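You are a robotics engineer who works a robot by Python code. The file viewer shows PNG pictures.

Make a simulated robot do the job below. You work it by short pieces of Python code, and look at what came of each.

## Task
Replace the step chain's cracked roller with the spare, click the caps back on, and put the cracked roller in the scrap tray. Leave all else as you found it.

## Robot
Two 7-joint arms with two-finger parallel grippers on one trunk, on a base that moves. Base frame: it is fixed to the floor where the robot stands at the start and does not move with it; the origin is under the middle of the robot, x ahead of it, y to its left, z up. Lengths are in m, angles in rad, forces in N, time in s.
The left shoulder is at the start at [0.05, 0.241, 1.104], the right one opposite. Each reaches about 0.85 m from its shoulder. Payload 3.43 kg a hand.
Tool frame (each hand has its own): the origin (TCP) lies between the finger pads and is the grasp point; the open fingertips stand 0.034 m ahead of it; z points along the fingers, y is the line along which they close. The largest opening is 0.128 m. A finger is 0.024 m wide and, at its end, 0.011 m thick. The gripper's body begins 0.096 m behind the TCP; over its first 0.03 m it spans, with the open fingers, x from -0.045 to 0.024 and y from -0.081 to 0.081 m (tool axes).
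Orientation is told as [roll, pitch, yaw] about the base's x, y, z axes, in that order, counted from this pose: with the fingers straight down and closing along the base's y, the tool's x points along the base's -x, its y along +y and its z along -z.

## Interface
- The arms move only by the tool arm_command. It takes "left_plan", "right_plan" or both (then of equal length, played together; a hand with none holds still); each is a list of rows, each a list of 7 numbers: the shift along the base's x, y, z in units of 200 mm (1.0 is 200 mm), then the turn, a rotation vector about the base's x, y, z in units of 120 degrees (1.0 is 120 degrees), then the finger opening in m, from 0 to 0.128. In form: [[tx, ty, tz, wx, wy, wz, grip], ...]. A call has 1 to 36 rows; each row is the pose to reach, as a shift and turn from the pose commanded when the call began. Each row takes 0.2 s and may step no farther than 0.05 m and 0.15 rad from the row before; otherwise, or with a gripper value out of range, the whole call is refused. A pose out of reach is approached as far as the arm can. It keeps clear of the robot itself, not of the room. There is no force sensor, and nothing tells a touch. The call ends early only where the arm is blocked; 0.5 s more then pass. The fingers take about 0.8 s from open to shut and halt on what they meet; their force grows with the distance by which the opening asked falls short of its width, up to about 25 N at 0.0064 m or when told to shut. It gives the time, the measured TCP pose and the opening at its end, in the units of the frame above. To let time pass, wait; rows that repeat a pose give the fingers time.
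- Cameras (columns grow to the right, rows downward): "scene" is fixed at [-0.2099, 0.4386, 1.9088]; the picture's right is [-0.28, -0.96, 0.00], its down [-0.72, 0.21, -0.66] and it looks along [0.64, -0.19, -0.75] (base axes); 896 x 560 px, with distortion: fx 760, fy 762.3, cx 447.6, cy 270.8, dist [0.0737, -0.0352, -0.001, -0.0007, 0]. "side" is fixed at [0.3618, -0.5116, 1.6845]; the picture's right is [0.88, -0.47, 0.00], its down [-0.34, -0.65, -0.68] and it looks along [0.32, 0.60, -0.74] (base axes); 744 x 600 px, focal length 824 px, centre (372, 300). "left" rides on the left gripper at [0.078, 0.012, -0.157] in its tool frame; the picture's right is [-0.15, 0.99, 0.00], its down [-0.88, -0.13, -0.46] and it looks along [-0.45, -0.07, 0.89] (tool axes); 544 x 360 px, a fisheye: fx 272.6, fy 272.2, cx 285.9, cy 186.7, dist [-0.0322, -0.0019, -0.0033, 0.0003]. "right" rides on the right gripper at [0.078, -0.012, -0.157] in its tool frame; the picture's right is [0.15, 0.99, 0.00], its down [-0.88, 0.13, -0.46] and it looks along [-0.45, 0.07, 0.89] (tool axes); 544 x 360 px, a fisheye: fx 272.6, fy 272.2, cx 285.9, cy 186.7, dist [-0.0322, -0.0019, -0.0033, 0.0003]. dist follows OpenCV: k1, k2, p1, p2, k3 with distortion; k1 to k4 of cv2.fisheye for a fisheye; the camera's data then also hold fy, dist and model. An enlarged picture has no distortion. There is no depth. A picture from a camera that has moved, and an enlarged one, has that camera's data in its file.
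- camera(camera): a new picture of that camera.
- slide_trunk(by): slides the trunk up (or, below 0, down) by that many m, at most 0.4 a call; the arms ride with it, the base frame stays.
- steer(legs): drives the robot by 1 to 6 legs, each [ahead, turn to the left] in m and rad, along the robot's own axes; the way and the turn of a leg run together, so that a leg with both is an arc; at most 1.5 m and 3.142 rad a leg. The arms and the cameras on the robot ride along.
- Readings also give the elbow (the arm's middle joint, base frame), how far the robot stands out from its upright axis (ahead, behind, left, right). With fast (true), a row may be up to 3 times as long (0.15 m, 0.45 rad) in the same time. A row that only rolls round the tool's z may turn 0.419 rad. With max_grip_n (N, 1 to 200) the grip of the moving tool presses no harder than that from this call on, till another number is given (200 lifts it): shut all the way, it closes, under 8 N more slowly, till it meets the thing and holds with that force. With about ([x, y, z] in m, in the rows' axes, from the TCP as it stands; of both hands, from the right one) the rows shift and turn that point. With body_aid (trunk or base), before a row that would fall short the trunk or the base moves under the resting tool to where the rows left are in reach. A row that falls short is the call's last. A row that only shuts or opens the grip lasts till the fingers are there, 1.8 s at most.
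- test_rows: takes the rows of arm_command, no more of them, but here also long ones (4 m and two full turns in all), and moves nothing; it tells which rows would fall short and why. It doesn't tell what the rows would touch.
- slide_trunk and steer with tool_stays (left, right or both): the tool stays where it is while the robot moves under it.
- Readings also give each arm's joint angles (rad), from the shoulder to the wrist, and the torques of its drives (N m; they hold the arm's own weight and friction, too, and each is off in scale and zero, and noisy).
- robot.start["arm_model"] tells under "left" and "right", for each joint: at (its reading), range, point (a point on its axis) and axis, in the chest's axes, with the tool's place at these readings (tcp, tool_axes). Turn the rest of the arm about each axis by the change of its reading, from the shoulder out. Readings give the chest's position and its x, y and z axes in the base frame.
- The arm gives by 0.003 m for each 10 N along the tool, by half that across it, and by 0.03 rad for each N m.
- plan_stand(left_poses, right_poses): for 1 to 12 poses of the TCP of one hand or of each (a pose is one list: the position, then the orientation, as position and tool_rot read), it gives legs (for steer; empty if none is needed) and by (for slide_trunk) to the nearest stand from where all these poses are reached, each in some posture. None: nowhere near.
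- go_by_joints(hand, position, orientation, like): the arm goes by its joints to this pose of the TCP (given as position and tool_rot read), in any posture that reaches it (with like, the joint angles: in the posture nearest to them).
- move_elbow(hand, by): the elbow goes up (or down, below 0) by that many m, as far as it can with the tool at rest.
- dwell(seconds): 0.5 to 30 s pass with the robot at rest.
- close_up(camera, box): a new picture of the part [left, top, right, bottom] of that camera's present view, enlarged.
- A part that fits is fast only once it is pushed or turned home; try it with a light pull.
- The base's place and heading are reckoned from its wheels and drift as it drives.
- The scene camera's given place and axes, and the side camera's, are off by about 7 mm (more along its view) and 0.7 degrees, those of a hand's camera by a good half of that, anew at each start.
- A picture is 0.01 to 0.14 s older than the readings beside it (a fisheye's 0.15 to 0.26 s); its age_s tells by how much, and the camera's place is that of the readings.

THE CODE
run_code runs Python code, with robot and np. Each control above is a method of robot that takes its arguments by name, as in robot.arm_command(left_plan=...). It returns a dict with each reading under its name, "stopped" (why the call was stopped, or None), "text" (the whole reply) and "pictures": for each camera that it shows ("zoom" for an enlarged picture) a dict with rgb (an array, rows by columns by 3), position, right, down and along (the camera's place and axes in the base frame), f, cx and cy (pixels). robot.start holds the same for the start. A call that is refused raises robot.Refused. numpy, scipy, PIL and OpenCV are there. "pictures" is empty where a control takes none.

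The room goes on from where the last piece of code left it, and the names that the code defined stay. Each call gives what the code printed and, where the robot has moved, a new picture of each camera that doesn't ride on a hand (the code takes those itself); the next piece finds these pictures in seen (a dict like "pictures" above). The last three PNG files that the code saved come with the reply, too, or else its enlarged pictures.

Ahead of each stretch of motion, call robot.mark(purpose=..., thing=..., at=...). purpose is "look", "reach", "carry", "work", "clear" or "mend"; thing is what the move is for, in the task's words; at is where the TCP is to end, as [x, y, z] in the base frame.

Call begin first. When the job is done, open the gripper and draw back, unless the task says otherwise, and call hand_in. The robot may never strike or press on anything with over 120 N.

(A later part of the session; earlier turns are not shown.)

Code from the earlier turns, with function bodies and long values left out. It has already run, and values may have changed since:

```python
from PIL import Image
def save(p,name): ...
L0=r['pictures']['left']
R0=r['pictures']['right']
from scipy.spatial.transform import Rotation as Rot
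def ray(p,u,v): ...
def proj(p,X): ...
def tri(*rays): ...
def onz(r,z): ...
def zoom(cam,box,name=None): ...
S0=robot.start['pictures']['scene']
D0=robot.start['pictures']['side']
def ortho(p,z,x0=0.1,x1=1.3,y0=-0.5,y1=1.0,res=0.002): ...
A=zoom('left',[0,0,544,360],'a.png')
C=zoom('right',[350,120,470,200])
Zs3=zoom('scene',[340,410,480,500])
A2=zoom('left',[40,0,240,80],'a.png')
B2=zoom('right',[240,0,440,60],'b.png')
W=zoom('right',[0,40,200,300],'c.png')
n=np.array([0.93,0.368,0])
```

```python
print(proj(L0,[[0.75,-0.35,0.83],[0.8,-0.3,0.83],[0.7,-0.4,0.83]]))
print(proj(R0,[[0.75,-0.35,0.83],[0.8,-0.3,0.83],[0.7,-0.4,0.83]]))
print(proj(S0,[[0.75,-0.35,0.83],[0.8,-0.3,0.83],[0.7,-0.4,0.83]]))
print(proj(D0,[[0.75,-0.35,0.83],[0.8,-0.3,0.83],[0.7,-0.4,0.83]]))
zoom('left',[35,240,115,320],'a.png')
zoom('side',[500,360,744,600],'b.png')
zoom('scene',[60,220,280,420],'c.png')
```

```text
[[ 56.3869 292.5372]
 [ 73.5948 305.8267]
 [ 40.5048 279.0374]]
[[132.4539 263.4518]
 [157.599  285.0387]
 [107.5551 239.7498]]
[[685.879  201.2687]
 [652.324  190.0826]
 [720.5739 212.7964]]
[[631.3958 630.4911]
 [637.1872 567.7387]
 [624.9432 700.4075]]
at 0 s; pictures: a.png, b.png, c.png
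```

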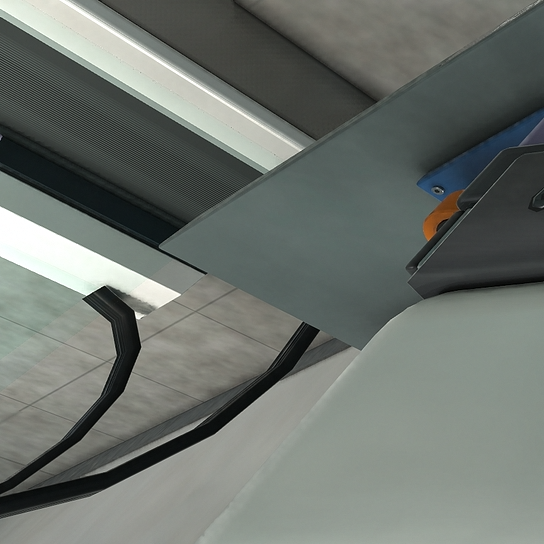

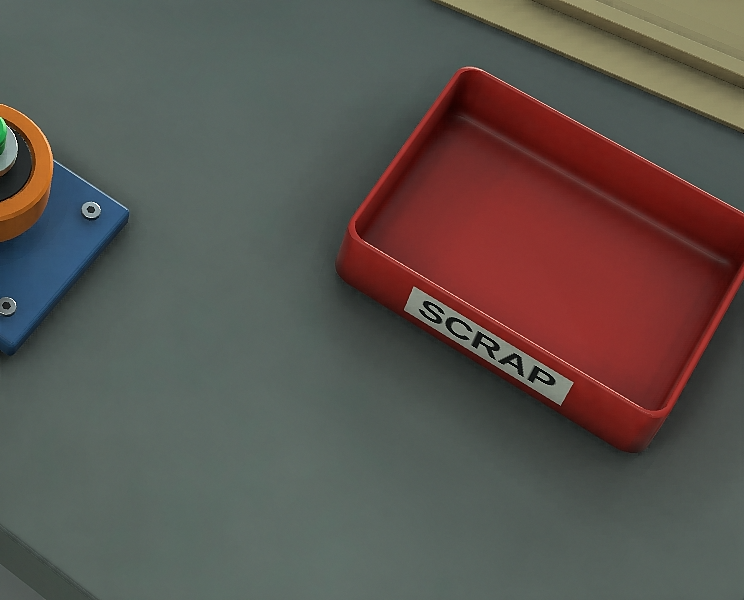

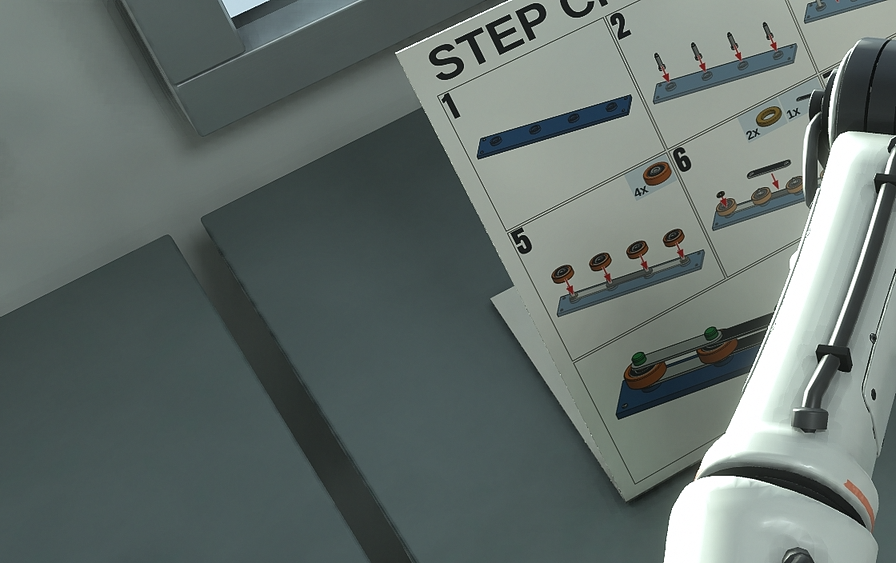

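```python
RREF=np.diag([-1.,1,-1])
def Rm(rpy): return Rot.from_euler('xyz',rpy).as_matrix()@RREF
def rpy(R): return Rot.from_matrix(R@RREF).as_euler('xyz')
TH=0.377
n=np.array([np.cos(TH),np.sin(TH),0]); t=np.array([-np.sin(TH),np.cos(TH),0]); ez=np.array([0,0,1.])
def B(a,b,z): return a*n+b*t+z*ez
def toB(p): p=np.array(p); return np.array([p@n,p@t,p[2]])
def row(p0,R0_,p,R,g):
    return list((np.array(p)-p0)/0.2)+list(Rot.from_matrix(R@R0_.T).as_rotvec()/np.radians(120))+[float(g)]
st=robot.start
def emu(hand,poses,stand):
    (sx,sy,sh)=stand; Rz=Rot.from_euler('z',-sh).as_matrix()
    p0=np.array(st[hand+'_position']); R0_=Rm(st[hand+'_tool_rot'])
    rows=[row(p0,R0_,Rz@(np.array(p)-[sx,sy,0]),Rz@R,0.1) for p,R in poses]
    return robot.test_rows(**{hand+'_plan':rows})
stand=list(B(0.28,-0.054,0)[:2])+[TH]
Y=Rm([0,0,TH-np.pi/2]); Y0=Rm([0,0,TH])
r=emu('right',[(B(0.615,-0.313,0.97),Y),(B(0.615,-0.313,0.91),Y),(B(0.615,-0.05,0.97),Y),(B(0.615,-0.05,0.88),Y),(B(0.615,-0.05,0.97),Y),(B(0.74,-0.52,0.95),Y),(B(0.74,-0.52,0.87),Y),(B(0.74,-0.52,0.95),Y),(B(0.92,-0.32,0.90),Rm([0,0,TH+0.17])),(B(0.92,-0.32,0.86),Rm([0,0,TH+0.17]))],stand)
print(r['text'])
r=emu('left',[(B(0.615,0.082,0.97),Y),(B(0.615,0.082,0.91),Y),(B(0.615,-0.05,0.97),Y),(B(0.615,-0.05,0.88),Y),(B(0.615,-0.181,0.97),Y),(B(0.615,-0.181,0.9),Y),(B(0.58,0.25,0.95),Y),(B(0.58,0.25,0.85),Y)],stand)
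print(r['text'])
```

```text
right hand would fall short: row 10 (row 10: joint 7 at its end (1 is at the shoulder); short by 0.007 m and 0.0 rad; another posture of the arm reaches the last pose; with body_aid the robot looks for a place from which the rows are in reach)
left hand would fall short: row 3, 4, 5, 6, 7 (row 3: joint 1, 2 at its end (1 is at the shoulder); short by 0.102 m and 0.0 rad; another posture of the arm reaches the last pose; with body_aid the robot looks for a place from which the rows are in reach)
at 0 s; pictures: scene, side
```

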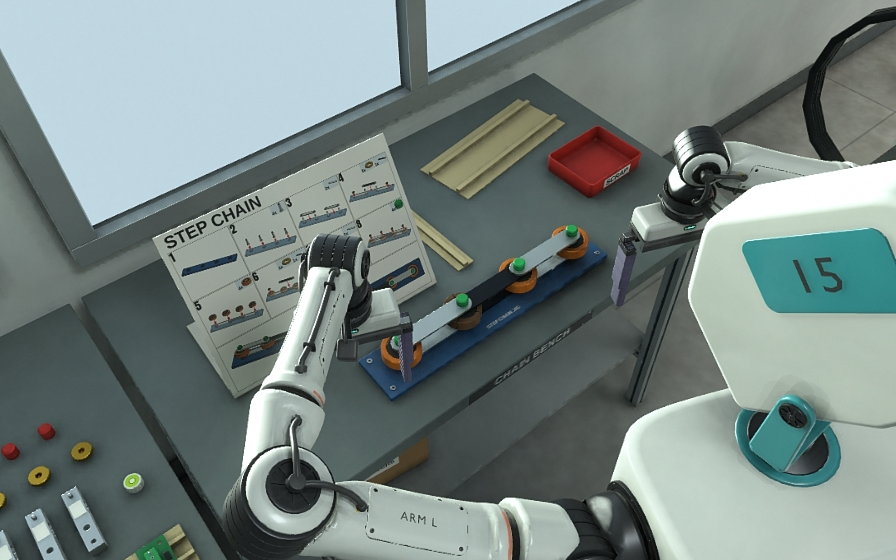

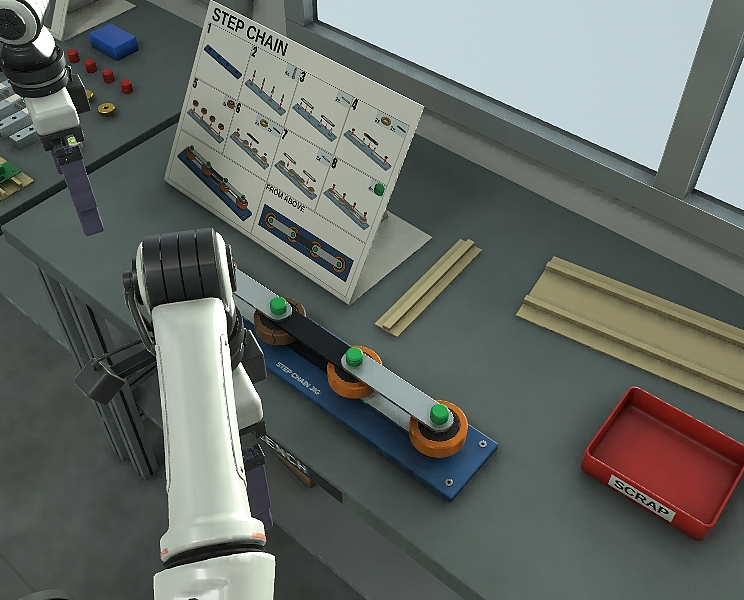

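```python
for stt in [(0.28,-0.054),(0.26,-0.054),(0.29,0.0)]:
    stand=list(B(*stt,0)[:2])+[TH]
    r=emu('right',[(B(0.615,-0.313,0.97),Y),(B(0.615,-0.313,0.91),Y),(B(0.615,0.082,0.97),Y),(B(0.615,0.082,0.90),Y),(B(0.615,0.016,0.90),Y),(B(0.615,0.016,0.97),Y),(B(0.74,-0.52,0.95),Y),(B(0.74,-0.52,0.87),Y),(B(0.74,-0.52,0.95),Y),(B(0.91,-0.30,0.90),Rm([0,0,TH+0.17])),(B(0.91,-0.30,0.86),Rm([0,0,TH+0.17]))],stand)
    print(stt,r['text'])
for stt in [(0.28,-0.054),(0.28,-0.12),(0.28,-0.18)]:
    stand=list(B(*stt,0)[:2])+[TH]
    r=emu('left',[(B(0.615,0.082,0.97),Y),(B(0.615,0.082,0.90),Y),(B(0.615,0.016,0.90),Y),(B(0.615,0.016,0.97),Y),(B(0.615,-0.05,0.97),Y),(B(0.615,-0.05,0.9),Y)],stand)
    print(stt,r['text'])
```

```text
(0.28, -0.054) every row is in reach
(0.26, -0.054) right hand would fall short: row 10, 11 (row 10: joint 7 at its end (1 is at the shoulder); short by 0.005 m and 0.035 rad; another posture of the arm reaches the last pose; with body_aid the robot looks for a place from which the rows are in reach)
(0.29, 0.0) every row is in reach
(0.28, -0.054) left hand would fall short: row 3, 4, 5, 6 (row 3: joint 1, 2 at its end (1 is at the shoulder); short by 0.032 m and 0.0 rad; another posture of the arm reaches the last pose; with body_aid the robot looks for a place from which the rows are in reach)
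(0.28, -0.12) left hand would fall short: row 5, 6 (row 5: joint 1, 2 at its end (1 is at the shoulder); short by 0.026 m and 0.0 rad; another posture of the arm reaches the last pose; with body_aid the robot looks for a place from which the rows are in reach)
(0.28, -0.18) every row is in reach
at 0 s; pictures: scene, side
```

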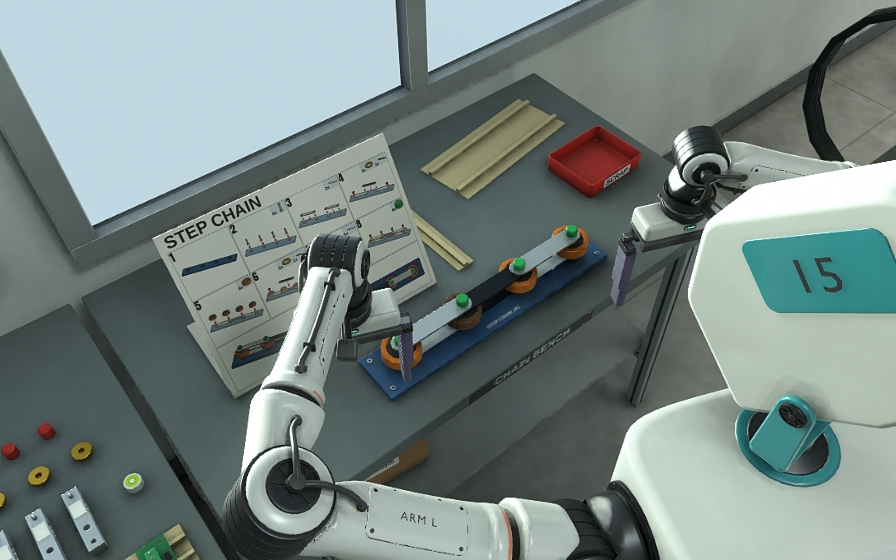

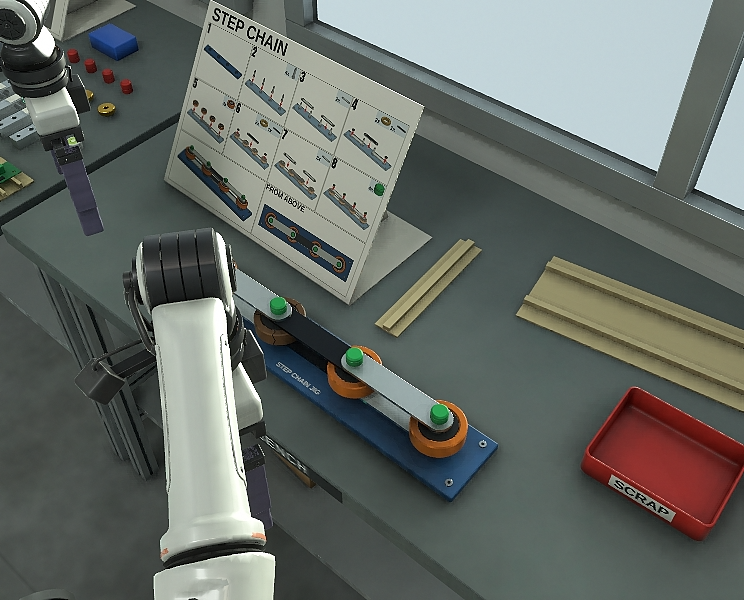

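```python
A=zoom('left',[0,0,544,360],'a.png'); W=zoom('right',[0,40,200,300],'b.png')
for a in [(6,47),(33,47)]:
  for b in [(430,48),(314,15)]: print(a,b,tri(ray(A,*a),ray(W,*b)))
print(tri(ray(A2,17,103),ray(W,430,48)),tri(ray(A2,17,103),ray(W,314,15)))
def sim(legs,x=0,y=0,h=0):
    out=[]
    for L,a in legs:
        for i in range(20):
            x+=L/20*np.cos(h+a/40); y+=L/20*np.sin(h+a/40); h+=a/20; out.append((x,y,h))
    return np.array(out)
legs=[[0.10,-0.31],[0.224,0.687]]
o=sim(legs); print(toB([o[-1,0],o[-1,1],0]),o[-1])
for q in o[3::4]:
    Rz=Rot.from_euler('z',q[2]).as_matrix(); c=np.array([q[0],q[1],0])
    print([toB(c+Rz@np.array(v))[:2] for v in ([0.417,0.475,0.97],[0.417,0.325,0.97],[0.444,-0.01,0.98],[0.21,0.15,0.45])])
```

```text
(6, 47) (430, 48) (array([0.1087, 0.1021, 0.8756]), [0.0146, 0.0146])
(6, 47) (314, 15) (array([-0.008 , -0.0603,  0.7294]), [0.0185, 0.0185])
(33, 47) (430, 48) (array([0.0947, 0.1146, 0.8547]), [0.0131, 0.0131])
(33, 47) (314, 15) (array([-0.042 , -0.0571,  0.6816]), [0.0164, 0.0164])
(array([0.1079, 0.1028, 0.8744]), [0.0145, 0.0145]) (array([-0.0099, -0.0601,  0.7268]), [0.0183, 0.0183])
[ 0.2926 -0.1245  0.    ] [ 0.3179 -0.008   0.377 ]
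[array([0.5977, 0.2448]), array([0.534, 0.109]), array([ 0.416 , -0.2057]), array([0.2722, 0.0386])]
[array([0.6301, 0.1993]), array([0.558 , 0.0678]), array([ 0.4208, -0.239 ]), array([0.2924, 0.0137])]
[array([0.6596, 0.152 ]), array([0.5795, 0.0251]), array([ 0.4236, -0.2726]), array([ 0.3111, -0.0124])]
[array([0.6861, 0.1029]), array([ 0.5983, -0.0187]), array([ 0.4242, -0.3062]), array([ 0.3281, -0.0396])]
[array([0.7095, 0.0523]), array([ 0.6144, -0.0637]), array([ 0.4228, -0.3398]), array([ 0.3433, -0.0677])]
[array([0.726 , 0.1108]), array([ 0.6477, -0.0172]), array([ 0.4957, -0.3169]), array([ 0.3797, -0.0583])]
[array([0.7344, 0.171 ]), array([0.6743, 0.0335]), array([ 0.5648, -0.2842]), array([ 0.4145, -0.0439])]
[array([0.7344, 0.2318]), array([0.6937, 0.0874]), array([ 0.6288, -0.2424]), array([ 0.447 , -0.0249])]
[array([0.7261, 0.292 ]), array([0.7056, 0.1434]), array([ 0.6864, -0.1921]), array([ 0.4765, -0.0016])]
[array([0.7096, 0.3505]), array([0.7096, 0.2005]), array([ 0.7366, -0.1345]), array([0.5026, 0.0255])]
at 0 s; pictures: a.png, b.png
```

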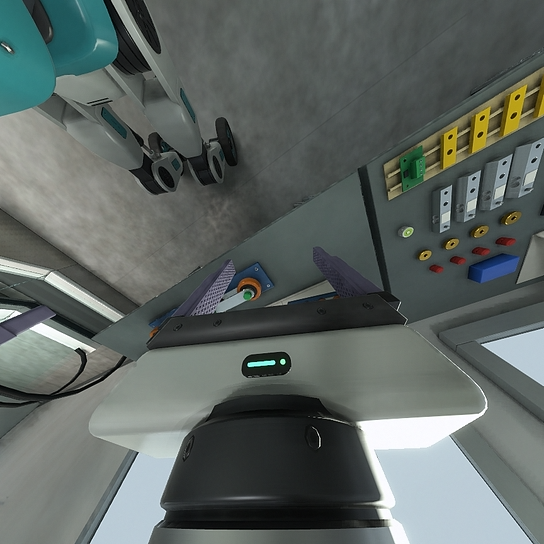

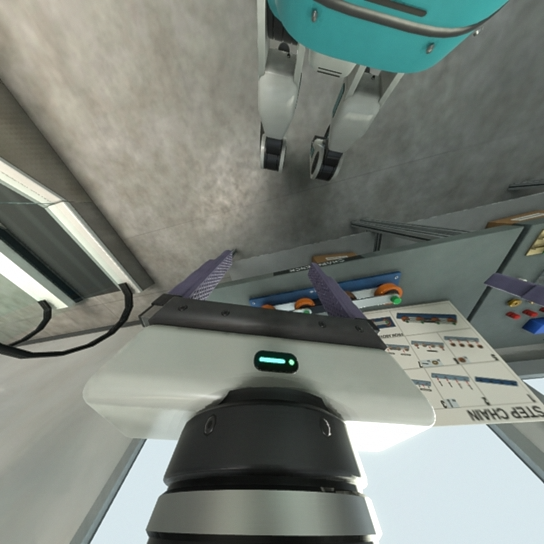

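```python
robot.mark(purpose='reach',thing='step chain',at=[float(v) for v in B(0.72,-0.2,1.02)])
st=robot.steer(legs=legs)
print(st['text'])
```

```text
time_s: 3.6
left_position: [0.5348, 0.521, 1.0025]
left_tool_rot: [0.001, -0.001, 0.397]
left_finger_gap: 0.1281
left_joint angles: [-0.374, 2.075, 0.48, 1.794, 2.039, -1.522, 0.426]
left_joint torques: [7.53, 8.04, 5.31, -3.75, 0.14, -0.21, 0.02]
left_elbow: [0.2352, 0.5115, 1.2418]
right_position: [0.748, 0.0835, 1.0197]
right_tool_rot: [-0.001, 0.002, 0.395]
right_finger_gap: 0.1281
right_joint angles: [1.773, 0.431, -1.346, 1.665, -1.349, 1.857, -1.855]
right_joint torques: [13.69, -0.2, 6.5, -1.01, -0.02, 0.03, 0.1]
right_elbow: [0.7584, -0.2026, 1.167]
trunk travel left (down, up): [-0.275, 0.126]
robot x, y, heading: [0.3175, -0.0066, 0.396]
stands out: [0.477, 0.28, 0.579, 0.417]
chest position: [0.3151, -0.0049, 1.1033]
chest axes: [[0.9224, 0.3862, 0.0], [-0.3862, 0.9224, 0.0001], [0.0, -0.0001, 1.0]]
at 4 s; pictures: scene, side
```

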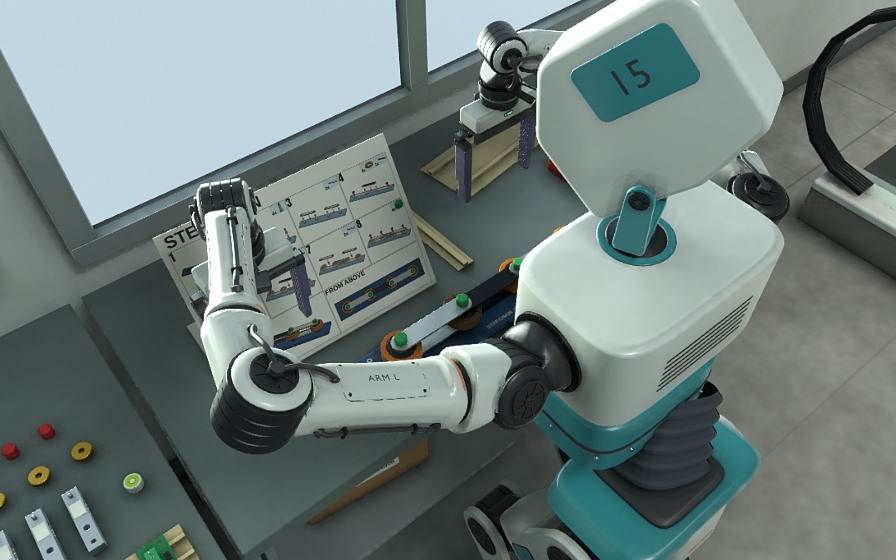

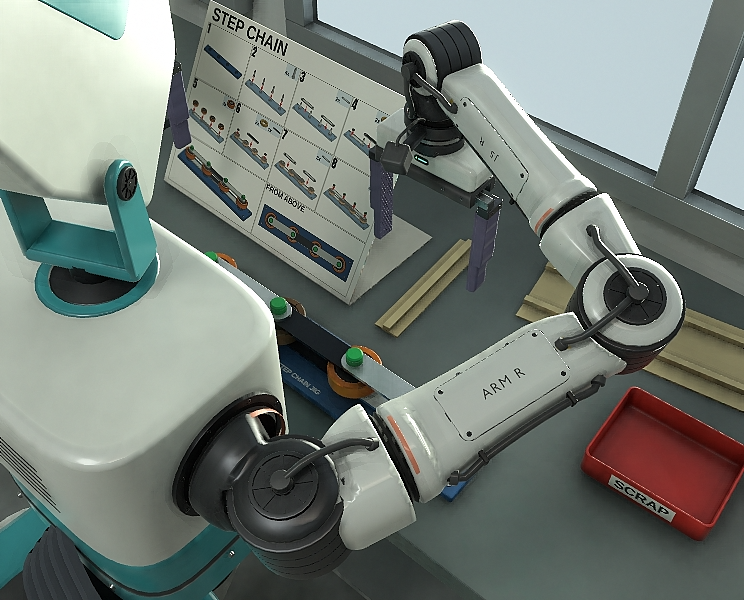

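```python
def cam(c,name=None):
    r=robot.camera(camera=c); p=r['pictures'][c]
    if name: save(p,name)
    return p
L1=cam('left'); R1=cam('right')
Image.fromarray(np.hstack([L1['rgb'],R1['rgb']]).astype('uint8')).save('a.png')
WL1=zoom('left',[0,0,544,360],'b.png'); WR1=zoom('right',[0,0,544,360],'c.png')
```

```text
at 4 s; pictures: a.png, b.png, c.png
```

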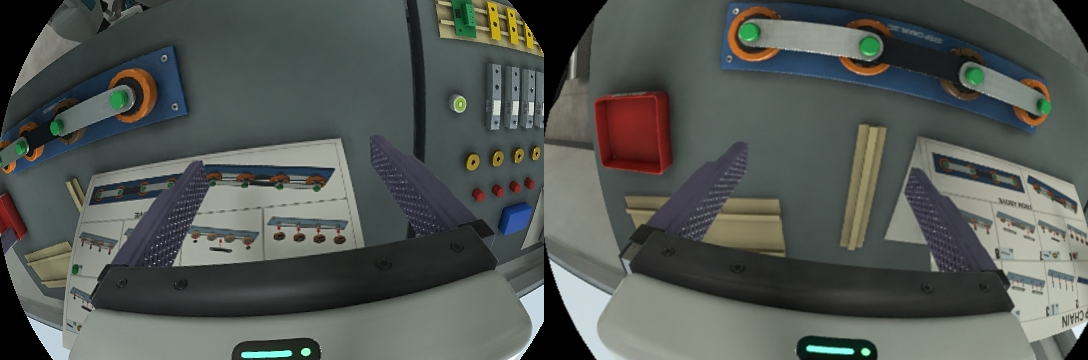

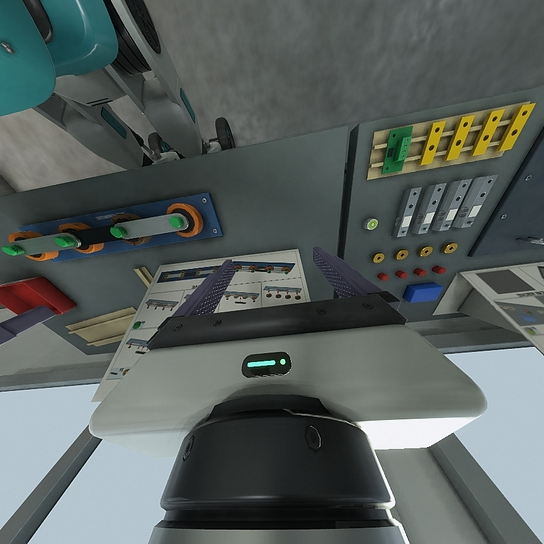

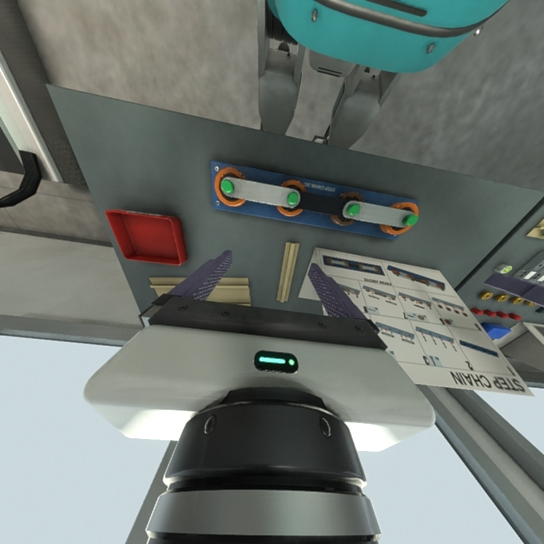

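```python
def refresh():
    global st
    st=robot.camera(camera='right'); return st
print(st.keys())
CAMT={}
for h,p in (('left',L1),('right',R1)):
    Rt=Rm(st[h+'_tool_rot']); pt=np.array(st[h+'_position'])
    CAMT[h]=dict(pos=Rt.T@(p['position']-pt),M=Rt.T@np.stack([p['right'],p['down'],p['along']],1))
print(CAMT)
def fakecam(h,p,R):
    c=dict(R1); M=R@CAMT[h]['M']; c.update(position=p+R@CAMT[h]['pos'],right=M[:,0],down=M[:,1],along=M[:,2]); return c
def board_hides(c,P):
    c=toB(c);P=toB(P)
    f=lambda q:q[0]-(0.72+0.585*(q[2]-0.82))
    if f(c)*f(P)>0: return False
    s=f(c)/(f(c)-f(P)); q=c+s*(P-c)
    return -0.078<q[1]<0.345 and q[2]<1.08
cmd={h:[np.array(st[h+'_position']),Rm(st[h+'_tool_rot']),0.128] for h in ('left','right')}
for (pb,e) in [((0.92,-0.24,1.08),[0,-0.6,TH+0.4]),((0.90,-0.22,1.12),[0.4,-0.6,TH]),((0.93,-0.22,1.12),[0.5,-0.7,TH])]:
    p=B(*pb);R=Rm(e);c=fakecam('right',p,R); print(pb,e,'cam',toB(c['position']),'tool z',toB(R[:,2]))
    for a in (0.85,0.95,1.05):
        print([ (tuple(np.round(proj(c,B(a,b,0.83))).astype(int).tolist()),'H' if board_hides(c['position'],B(a,b,0.83)) else '') for b in (0,0.12,0.25,0.38)])
    print(robot.test_rows(right_plan=[row(*cmd['right'][:2],p,R,0.128)])['text'])
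```

```text
dict_keys(['stopped', 'text', 'time_s', 'left_position', 'left_tool_rot', 'left_finger_gap', 'left_joint angles', 'left_joint torques', 'left_elbow', 'right_position', 'right_tool_rot', 'right_finger_gap', 'right_joint angles', 'right_joint torques', 'right_elbow', 'trunk travel left (down, up)', 'robot x, y, heading', 'stands out', 'chest position', 'chest axes', 'pictures'])
{'left': {'pos': array([ 0.0779,  0.0123, -0.1563]), 'M': array([[-0.1452, -0.8813, -0.4498],
       [ 0.9894, -0.1291, -0.0663],
       [ 0.0003, -0.4546,  0.8907]])}, 'right': {'pos': array([ 0.0772, -0.0107, -0.1564]), 'M': array([[ 0.1486, -0.8799, -0.4514],
       [ 0.9889,  0.1322,  0.0677],
       [ 0.    , -0.4564,  0.8897]])}}
(0.92, -0.24, 1.08) [0, -0.6, 0.777] cam [ 0.7841 -0.309   1.1655] tool z [ 0.5201  0.2199 -0.8253]
[((453, 76), ''), ((484, 112), ''), ((505, 142), 'H'), ((518, 164), 'H')]
[((410, 107), ''), ((445, 137), ''), ((471, 161), ''), ((489, 179), 'H')]
[((371, 135), ''), ((409, 158), ''), ((439, 178), ''), ((460, 193), '')]
every row is in reach
(0.9, -0.22, 1.12) [0.4, -0.6, 0.377] cam [ 0.7573 -0.2908  1.1919] tool z [ 0.5201  0.3894 -0.7602]
[((379, 3), ''), ((424, 26), 'H'), ((457, 46), 'H'), ((481, 63), 'H')]
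[((351, 46), ''), ((397, 61), ''), ((433, 74), 'H'), ((458, 86), 'H')]
[((327, 84), ''), ((372, 92), ''), ((409, 101), ''), ((436, 108), 'H')]
every row is in reach
(0.93, -0.22, 1.12) [0.5, -0.7, 0.377] cam [ 0.7858 -0.3044  1.1714] tool z [ 0.5654  0.4794 -0.6712]
[((382, -24), ''), ((424, 3), ''), ((454, 26), 'H'), ((474, 44), 'H')]
[((348, 17), ''), ((392, 35), ''), ((426, 52), ''), ((450, 65), 'H')]
[((319, 55), ''), ((364, 65), ''), ((399, 76), ''), ((426, 85), '')]
every row is in reach
at 4 s; pictures: scene, side
```

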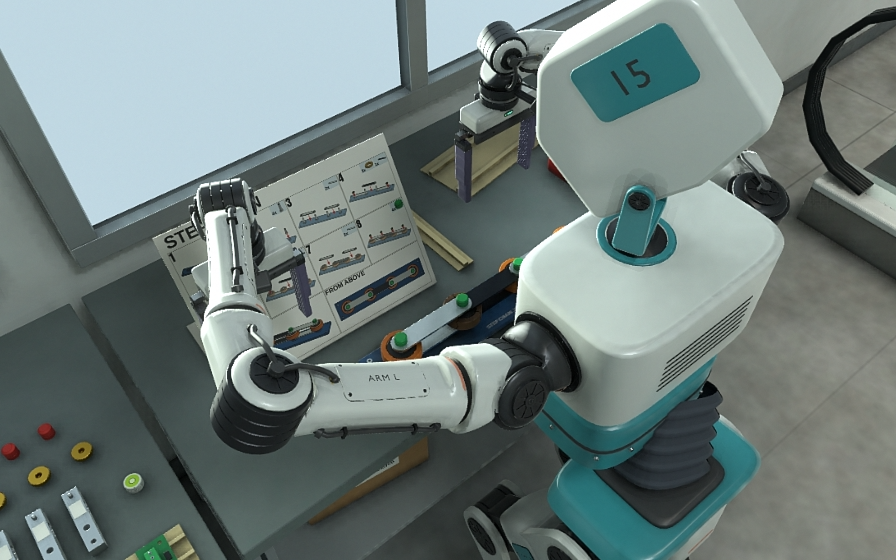

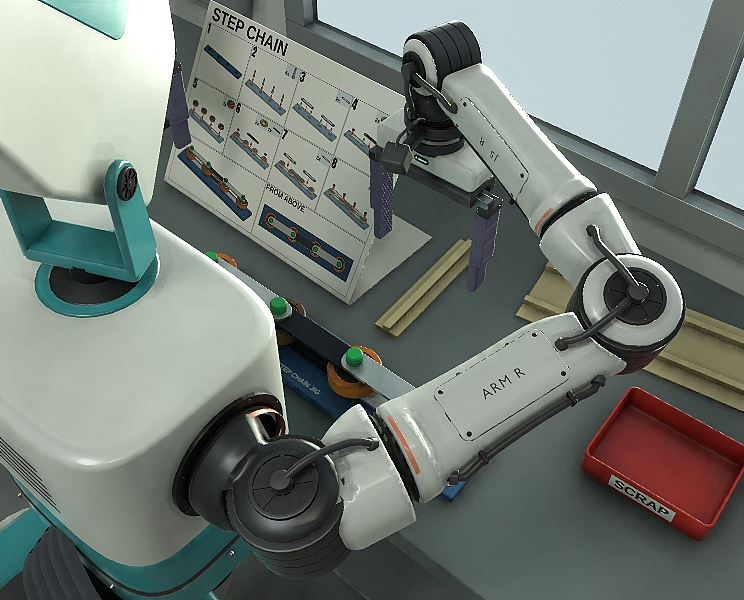

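```python
from scipy.spatial.transform import Slerp
def path_rows(start,wps,vmax=0.044,wmax=0.135,blend=0.02):
    """wps: list of (p,R,g,v) ; v = max step (m/row) on the segment leading to it. returns list of (p,R,g)"""
    P=[np.array(start[0])]+[np.array(w[0],float) for w in wps]; Rs=[start[1]]+[w[1] for w in wps]; G=[start[2]]+[w[2] for w in wps]
    V=[w[3] if len(w)>3 and w[3] else vmax for w in wps]
    T=[0]
    for i in range(len(wps)):
        d=np.linalg.norm(P[i+1]-P[i]); a=Rot.from_matrix(Rs[i+1]@Rs[i].T).magnitude()
        T.append(T[-1]+max(d/V[i],a/wmax,1e-3))
    T=np.array(T); sl=Slerp(T,Rot.from_matrix(Rs)); P=np.array(P)
    N=int(np.ceil(T[-1]+1.0-1e-6)) if T[-1]>1.5 else int(np.ceil(T[-1]))
    w=np.ones(N); 
    if N>2: w[0]=0.5; w[-1]=0.5
    s=np.cumsum(w)/w.sum()*T[-1]; s[-1]=T[-1]
    return [(np.array([np.interp(x,T,P[:,k]) for k in range(3)]),sl(min(x,T[-1])).as_matrix(),float(np.interp(x,T,G))) for x in s]
def play(plans,test=False,**kw):
    global st
    N=max(len(v) for v in plans.values()); 
    plans={h:v+[v[-1]]*(N-len(v)) for h,v in plans.items()}
    if test:
        return robot.test_rows(**{h+'_plan':[row(cmd[h][0],cmd[h][1],*q) for q in v[:36]] for h,v in plans.items()})['text']
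    for i in range(0,N,36):
        st=robot.arm_command(**{h+'_plan':[row(cmd[h][0],cmd[h][1],*q) for q in v[i:i+36]] for h,v in plans.items()},**kw)
        for h,v in plans.items():
            q=v[min(i+35,N-1)]; cmd[h]=[q[0].copy(),q[1].copy(),q[2]]
        if st['stopped']: print('STOPPED',st['stopped'],st['text']); break
    for h in plans: report(h)
    return st
def report(h):
    p=np.array(st[h+'_position']); R=Rm(st[h+'_tool_rot'])
    print(h,'at(B)',toB(p),'err mm',np.round(toB(p-cmd[h][0])*1000,1),'rot err',np.round(toB(Rot.from_matrix(R@cmd[h][1].T).as_rotvec()),3),'gap',st[h+'_finger_gap'],'q',st[h+'_joint angles'])
def go(h,wps,test=False,**kw): return play({h:path_rows(cmd[h],wps)},test=test,**kw)
def mark(purpose,thing,p): robot.mark(purpose=purpose,thing=thing,at=[round(float(v),4) for v in p])
p=B(0.94,-0.23,1.0);R=Rm([0,-0.5,TH+0.35]);c=fakecam('right',p,R); print(toB(c['position']))
for a in (0.85,0.95,1.05):
    print([ (tuple(np.round(proj(c,B(a,b,0.83))).astype(int).tolist()),'H' if board_hides(c['position'],B(a,b,0.83)) else '') for b in (0,0.12,0.25,0.38)])
for q in path_rows(cmd['right'],[(p,R,0.128)]):
    print([toB(q[0]+q[1]@np.array(v)) for v in ([0,0.078,0.034],[0,0.1,-0.11])])
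print(go('right',[(p,R,0.128)],test=True))
```

```text
[ 0.8096 -0.289   1.1003]
[((477, 103), ''), ((507, 141), ''), ((527, 170), ''), ((539, 190), 'H')]
[((428, 143), ''), ((466, 171), ''), ((492, 193), ''), ((509, 209), '')]
[((384, 176), ''), ((426, 197), ''), ((457, 214), ''), ((479, 226), '')]
[array([ 0.7453, -0.1227,  0.9843]), array([ 0.7373, -0.1021,  1.1283])]
[array([ 0.7862, -0.1288,  0.9815]), array([ 0.7628, -0.1118,  1.1243])]
[array([ 0.827 , -0.135 ,  0.9785]), array([ 0.7886, -0.1227,  1.1185])]
[array([ 0.8676, -0.1413,  0.9753]), array([ 0.815 , -0.1346,  1.111 ])]
[array([ 0.9083, -0.1478,  0.9719]), array([ 0.8422, -0.1474,  1.1018])]
[array([ 0.9286, -0.1511,  0.9702]), array([ 0.8562, -0.1541,  1.0965])]
every row is in reach
at 4 s; pictures: scene, side
```

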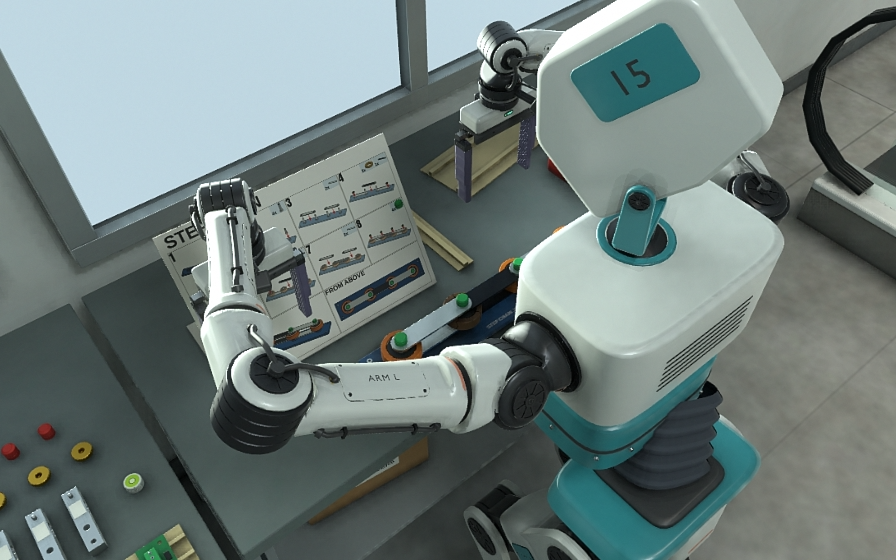

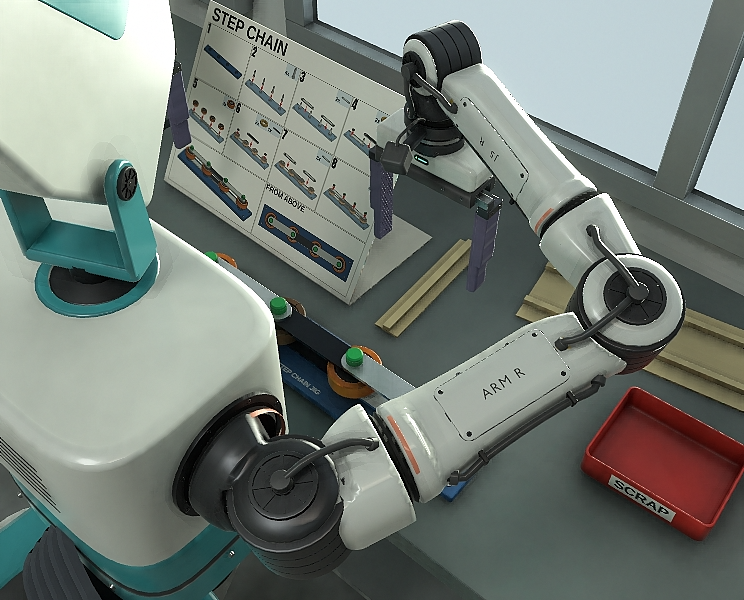

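```python
mark('look','spare roller',p)
go('right',[(p,R,0.05)])
R2=cam('right','a.png'); zoom('right',[340,60,544,260],'b.png'); WR2=zoom('right',[0,0,544,360],'c.png')
```

```text
right at(B) [ 0.9385 -0.2279  0.9991] err mm [-1.5  2.1 -0.9] rot err [ 0.002 -0.001  0.002] gap 0.0504 q [1.691, 0.478, -1.431, 1.328, -1.763, 1.351, -2.609]
at 5 s; pictures: scene, side, a.png, b.png, c.png
```

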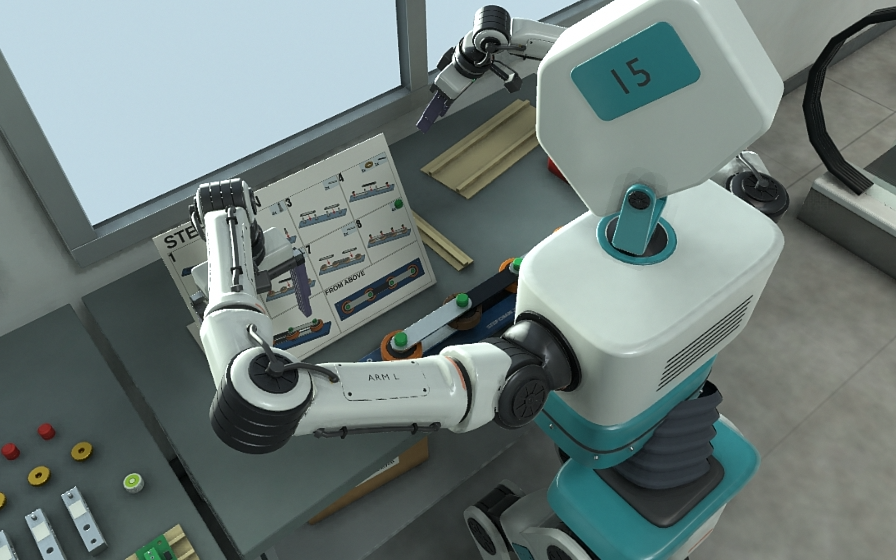

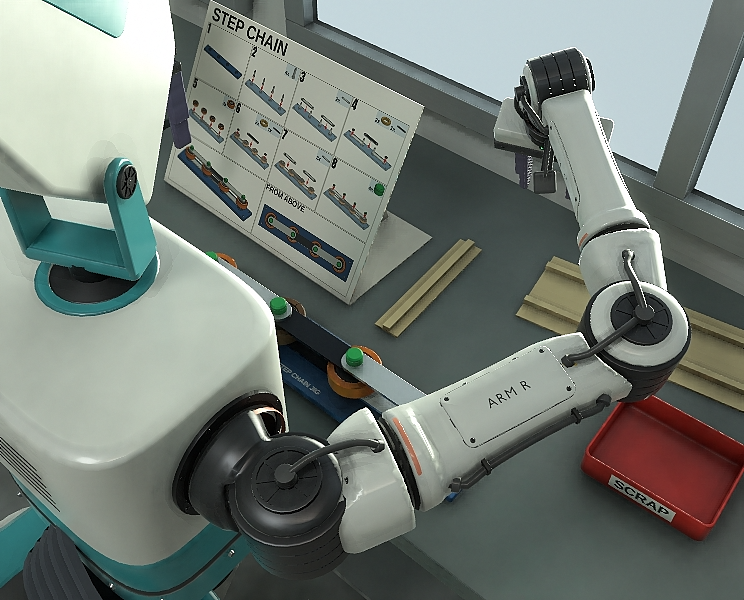

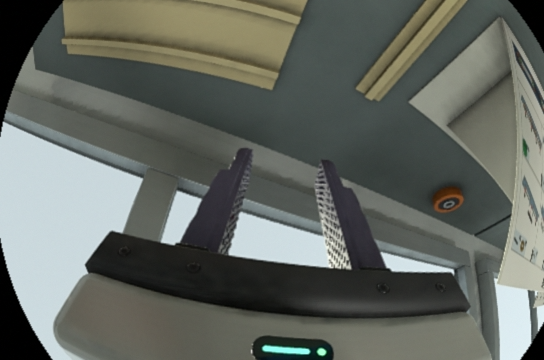

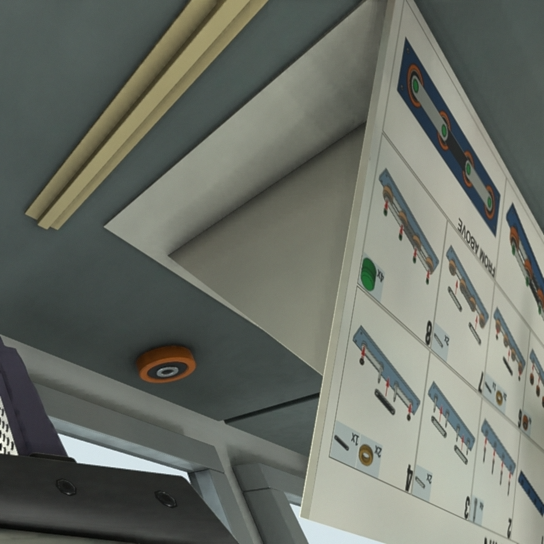

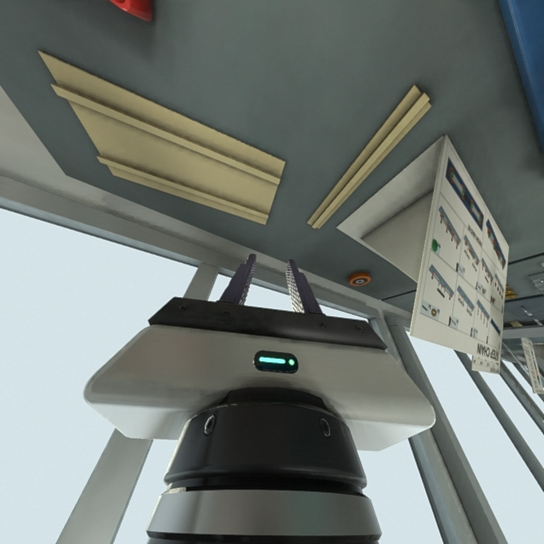

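```python
Zr=zoom('right',[425,180,475,225],'a.png')
Zb=zoom('right',[340,60,544,260])
for z in (0.838,0.842,0.846): print('spare',toB(onz(ray(Zb,168,371),z)))
for nm,uv in dict(footBR=(104,227),strut=(168,257),gap=(225,420),edgeA=(60,365),edgeB=(200,412),nrestFar=(25,214),nrestFar2=(55,230)).items(): print(nm,toB(onz(ray(Zb,*uv),0.818)))
print('TR',toB(tri(ray(Zb,302,516),ray(S0,384,133),ray(D0,424,104))[0]),tri(ray(Zb,302,516),ray(S0,384,133),ray(D0,424,104))[1])
print('foot',toB(tri(ray(Zb,104,227),ray(D0,431,237))[0]),tri(ray(Zb,104,227),ray(D0,431,237))[1])
print('TL',toB(tri(ray(S0,153,238),ray(D0,212,0))[0]))
print('backR',toB(onz(ray(S0,535,74),0.816)),toB(onz(ray(S0,82,299),0.816)))
zoom('scene',[330,0,560,170],'b.png'); zoom('side',[330,0,744,260],'c.png')
```

```text
spare [1.0295 0.18   0.838 ]
spare [1.0261 0.1728 0.842 ]
spare [1.0228 0.1657 0.846 ]
footBR [ 0.9203 -0.0693  0.818 ]
strut [0.9131 0.0125 0.818 ]
gap [1.0977 0.4588 0.818 ]
edgeA [1.1208 0.0742 0.818 ]
edgeB [1.1026 0.3913 0.818 ]
nrestFar [ 0.9462 -0.141   0.818 ]
nrestFar2 [ 0.9454 -0.1054  0.818 ]
TR [ 0.8769 -0.0779  1.0709] [0.0039, 0.0047, 0.0068]
foot [ 0.9206 -0.0694  0.8141] [0.0026, 0.0026]
TL [0.8846 0.34   1.071 ]
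backR [ 1.1057 -0.6758  0.816 ] [1.0851 0.4619 0.816 ]
at 5 s; pictures: a.png, b.png, c.png
```

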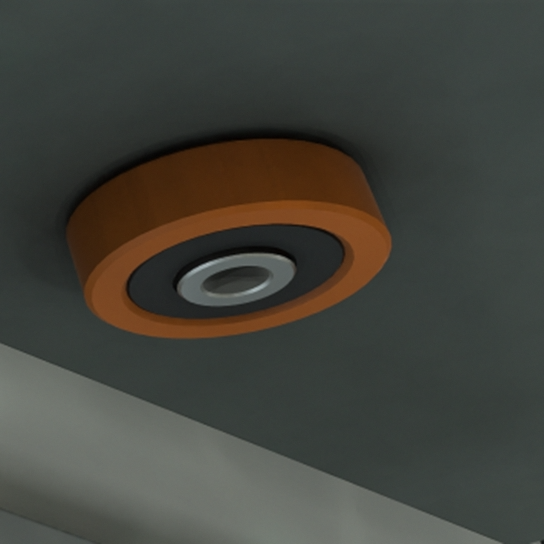

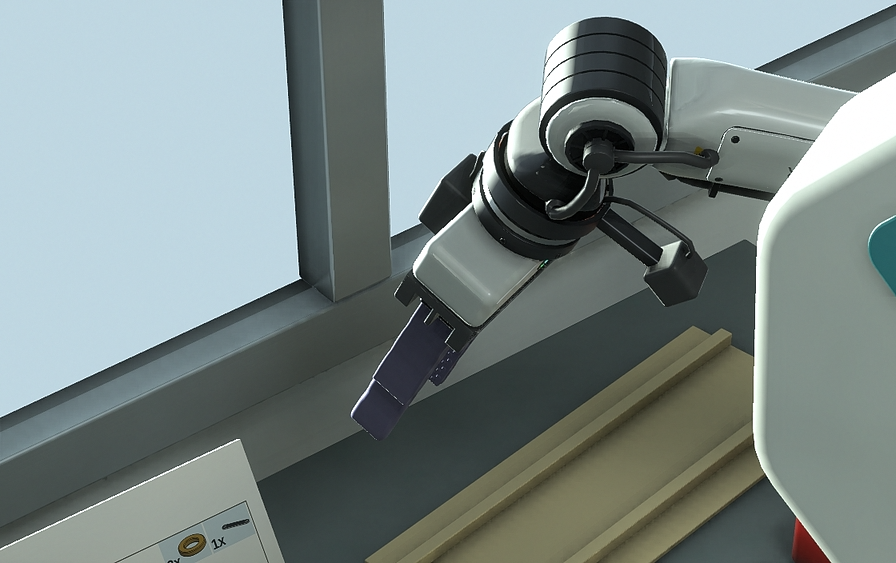

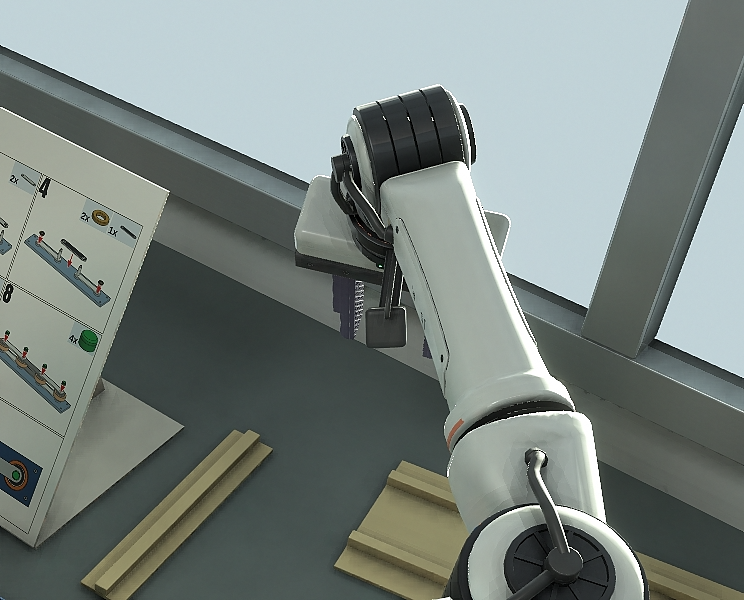

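```python
Za=zoom('scene',[330,0,560,170]); Zc=zoom('side',[330,0,744,260])
for a,b in [((333,300),(582,335)),((390,278),(637,357))]:
    X,e=tri(ray(Za,*a),ray(Zc,*b)); print('mullion',toB(X),e)
X,e=tri(ray(S0,93,228),ray(D0,316,23)); print('pane corner',toB(X),e)
X,e=tri(ray(S0,66,249),ray(D0,285,20)); print('frame',toB(X),e)
Zp=zoom('scene',[440,330,800,560],'a.png'); Zq=zoom('side',[0,400,300,600],'b.png'); Zw=zoom('side',[240,0,400,100],'c.png')
```

```text
mullion [ 1.1258 -0.3149  0.9132] [0.0007, 0.0007]
mullion [ 1.1267 -0.3614  0.9124] [0.0029, 0.0029]
pane corner [1.1528 0.3863 0.9055] [0.0049, 0.0049]
frame [1.13   0.4432 0.903 ] [0.0028, 0.0028]
at 5 s; pictures: a.png, b.png, c.png
```

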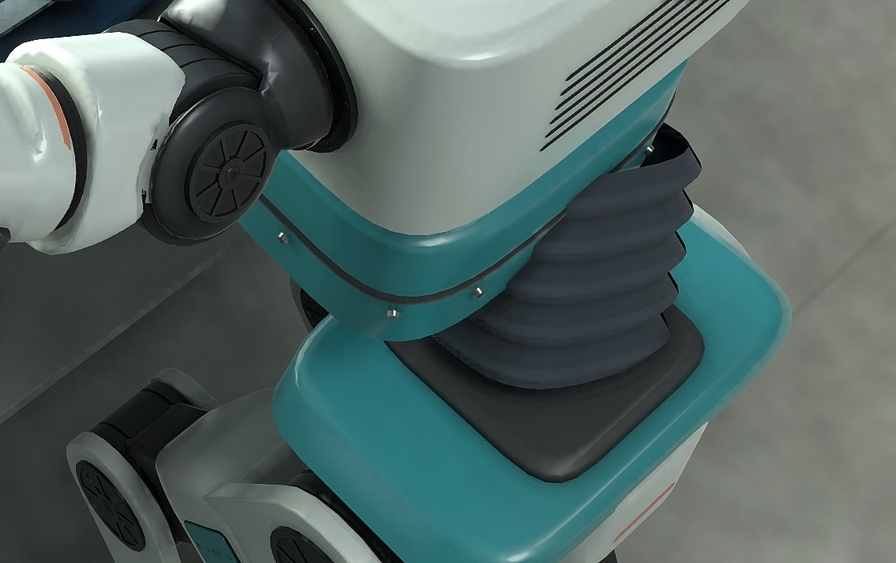

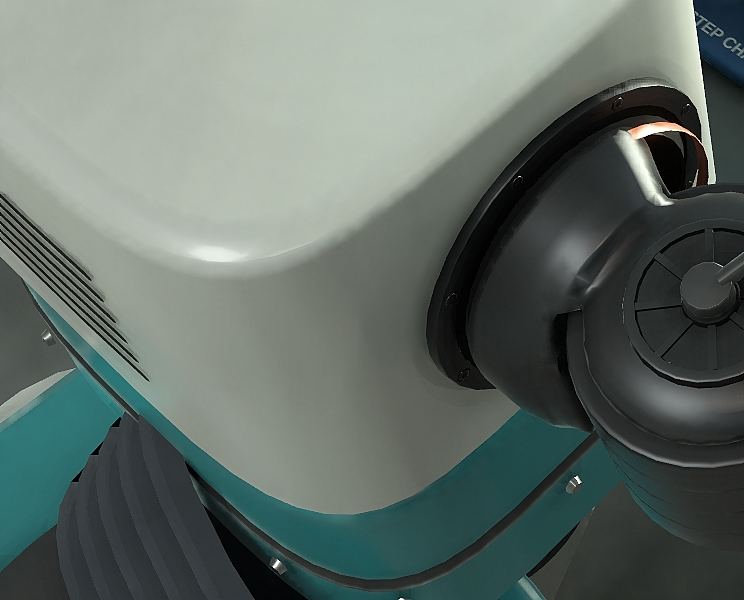

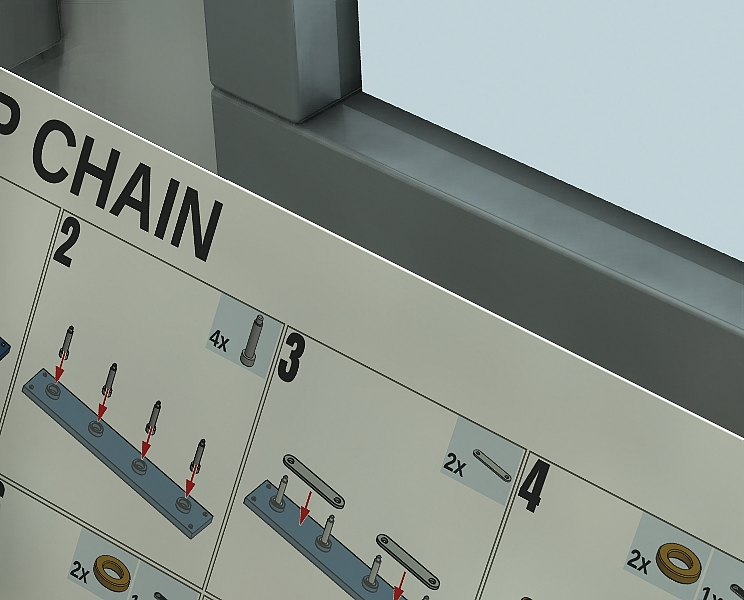

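```python
st=refresh(); print(st['text'])
def body(p):
    x,y,h=st['robot x, y, heading']; return Rot.from_euler('z',-h).as_matrix()@(np.array(p)-[x,y,0])
for z in (0.6,0.65,0.7,0.75,0.8):
    print(z,[body(onz(ray(Zp,*uv),z))[:2] for uv in [(520,555),(785,315),(300,365)]])
for z in (0.35,0.4,0.45,0.5):
    print('knee',z,[body(onz(ray(Zp,*uv),z))[:2] for uv in [(72,445),(165,372)]])
for z in (0.85,0.9):
    print('chest',z,[body(onz(ray(Zp,*uv),z))[:2] for uv in [(393,314),(650,149),(283,238),(480,292)]])
AM=robot.start['arm_model']
def fk(h,q):
    m=AM[h]; T=np.eye(4); pts=[];axs=[]
    for i in range(7):
        a=np.array(m['axis'][i]);a/=np.linalg.norm(a); p=np.array(m['point'][i])
        pts.append(T[:3,:3]@p+T[:3,3]); axs.append(T[:3,:3]@a)
        R=Rot.from_rotvec(a*(q[i]-m['at'][i])).as_matrix(); Ti=np.eye(4); Ti[:3,:3]=R; Ti[:3,3]=p-R@p; T=T@Ti
    Rt=Rot.from_matrix(np.array(m['tool_axes']).T).as_matrix()
    return T[:3,:3]@np.array(m['tcp'])+T[:3,3],T[:3,:3]@Rt,np.array(pts),np.array(axs)
def chest(): return np.array(st['chest position']),np.array(st['chest axes'])
c,Cx=chest(); print(Cx)
for h in ('left','right'):
    p,R,pts,_=fk(h,st[h+'_joint angles'])
    print(h,c+Cx.T@p,st[h+'_position'],c+Cx.T@pts[3],st[h+'_elbow'])
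```

```text
taken
Traceback (most recent call last):
  File "code23", line 6, in <module>
    print(z,[body(onz(ray(Zp,*uv),z))[:2] for uv in [(520,555),(785,315),(300,365)]])
             ~~~~^^^^^^^^^^^^^^^^^^^^
  File "code23", line 4, in body
    x,y,h=st['robot x, y, heading']; return Rot.from_euler('z',-h).as_matrix()@(np.array(p)-[x,y,0])
          ~~^^^^^^^^^^^^^^^^^^^^^^^
KeyError: 'robot x, y, heading'
at 5 s; pictures: none, as the robot has not moved
```

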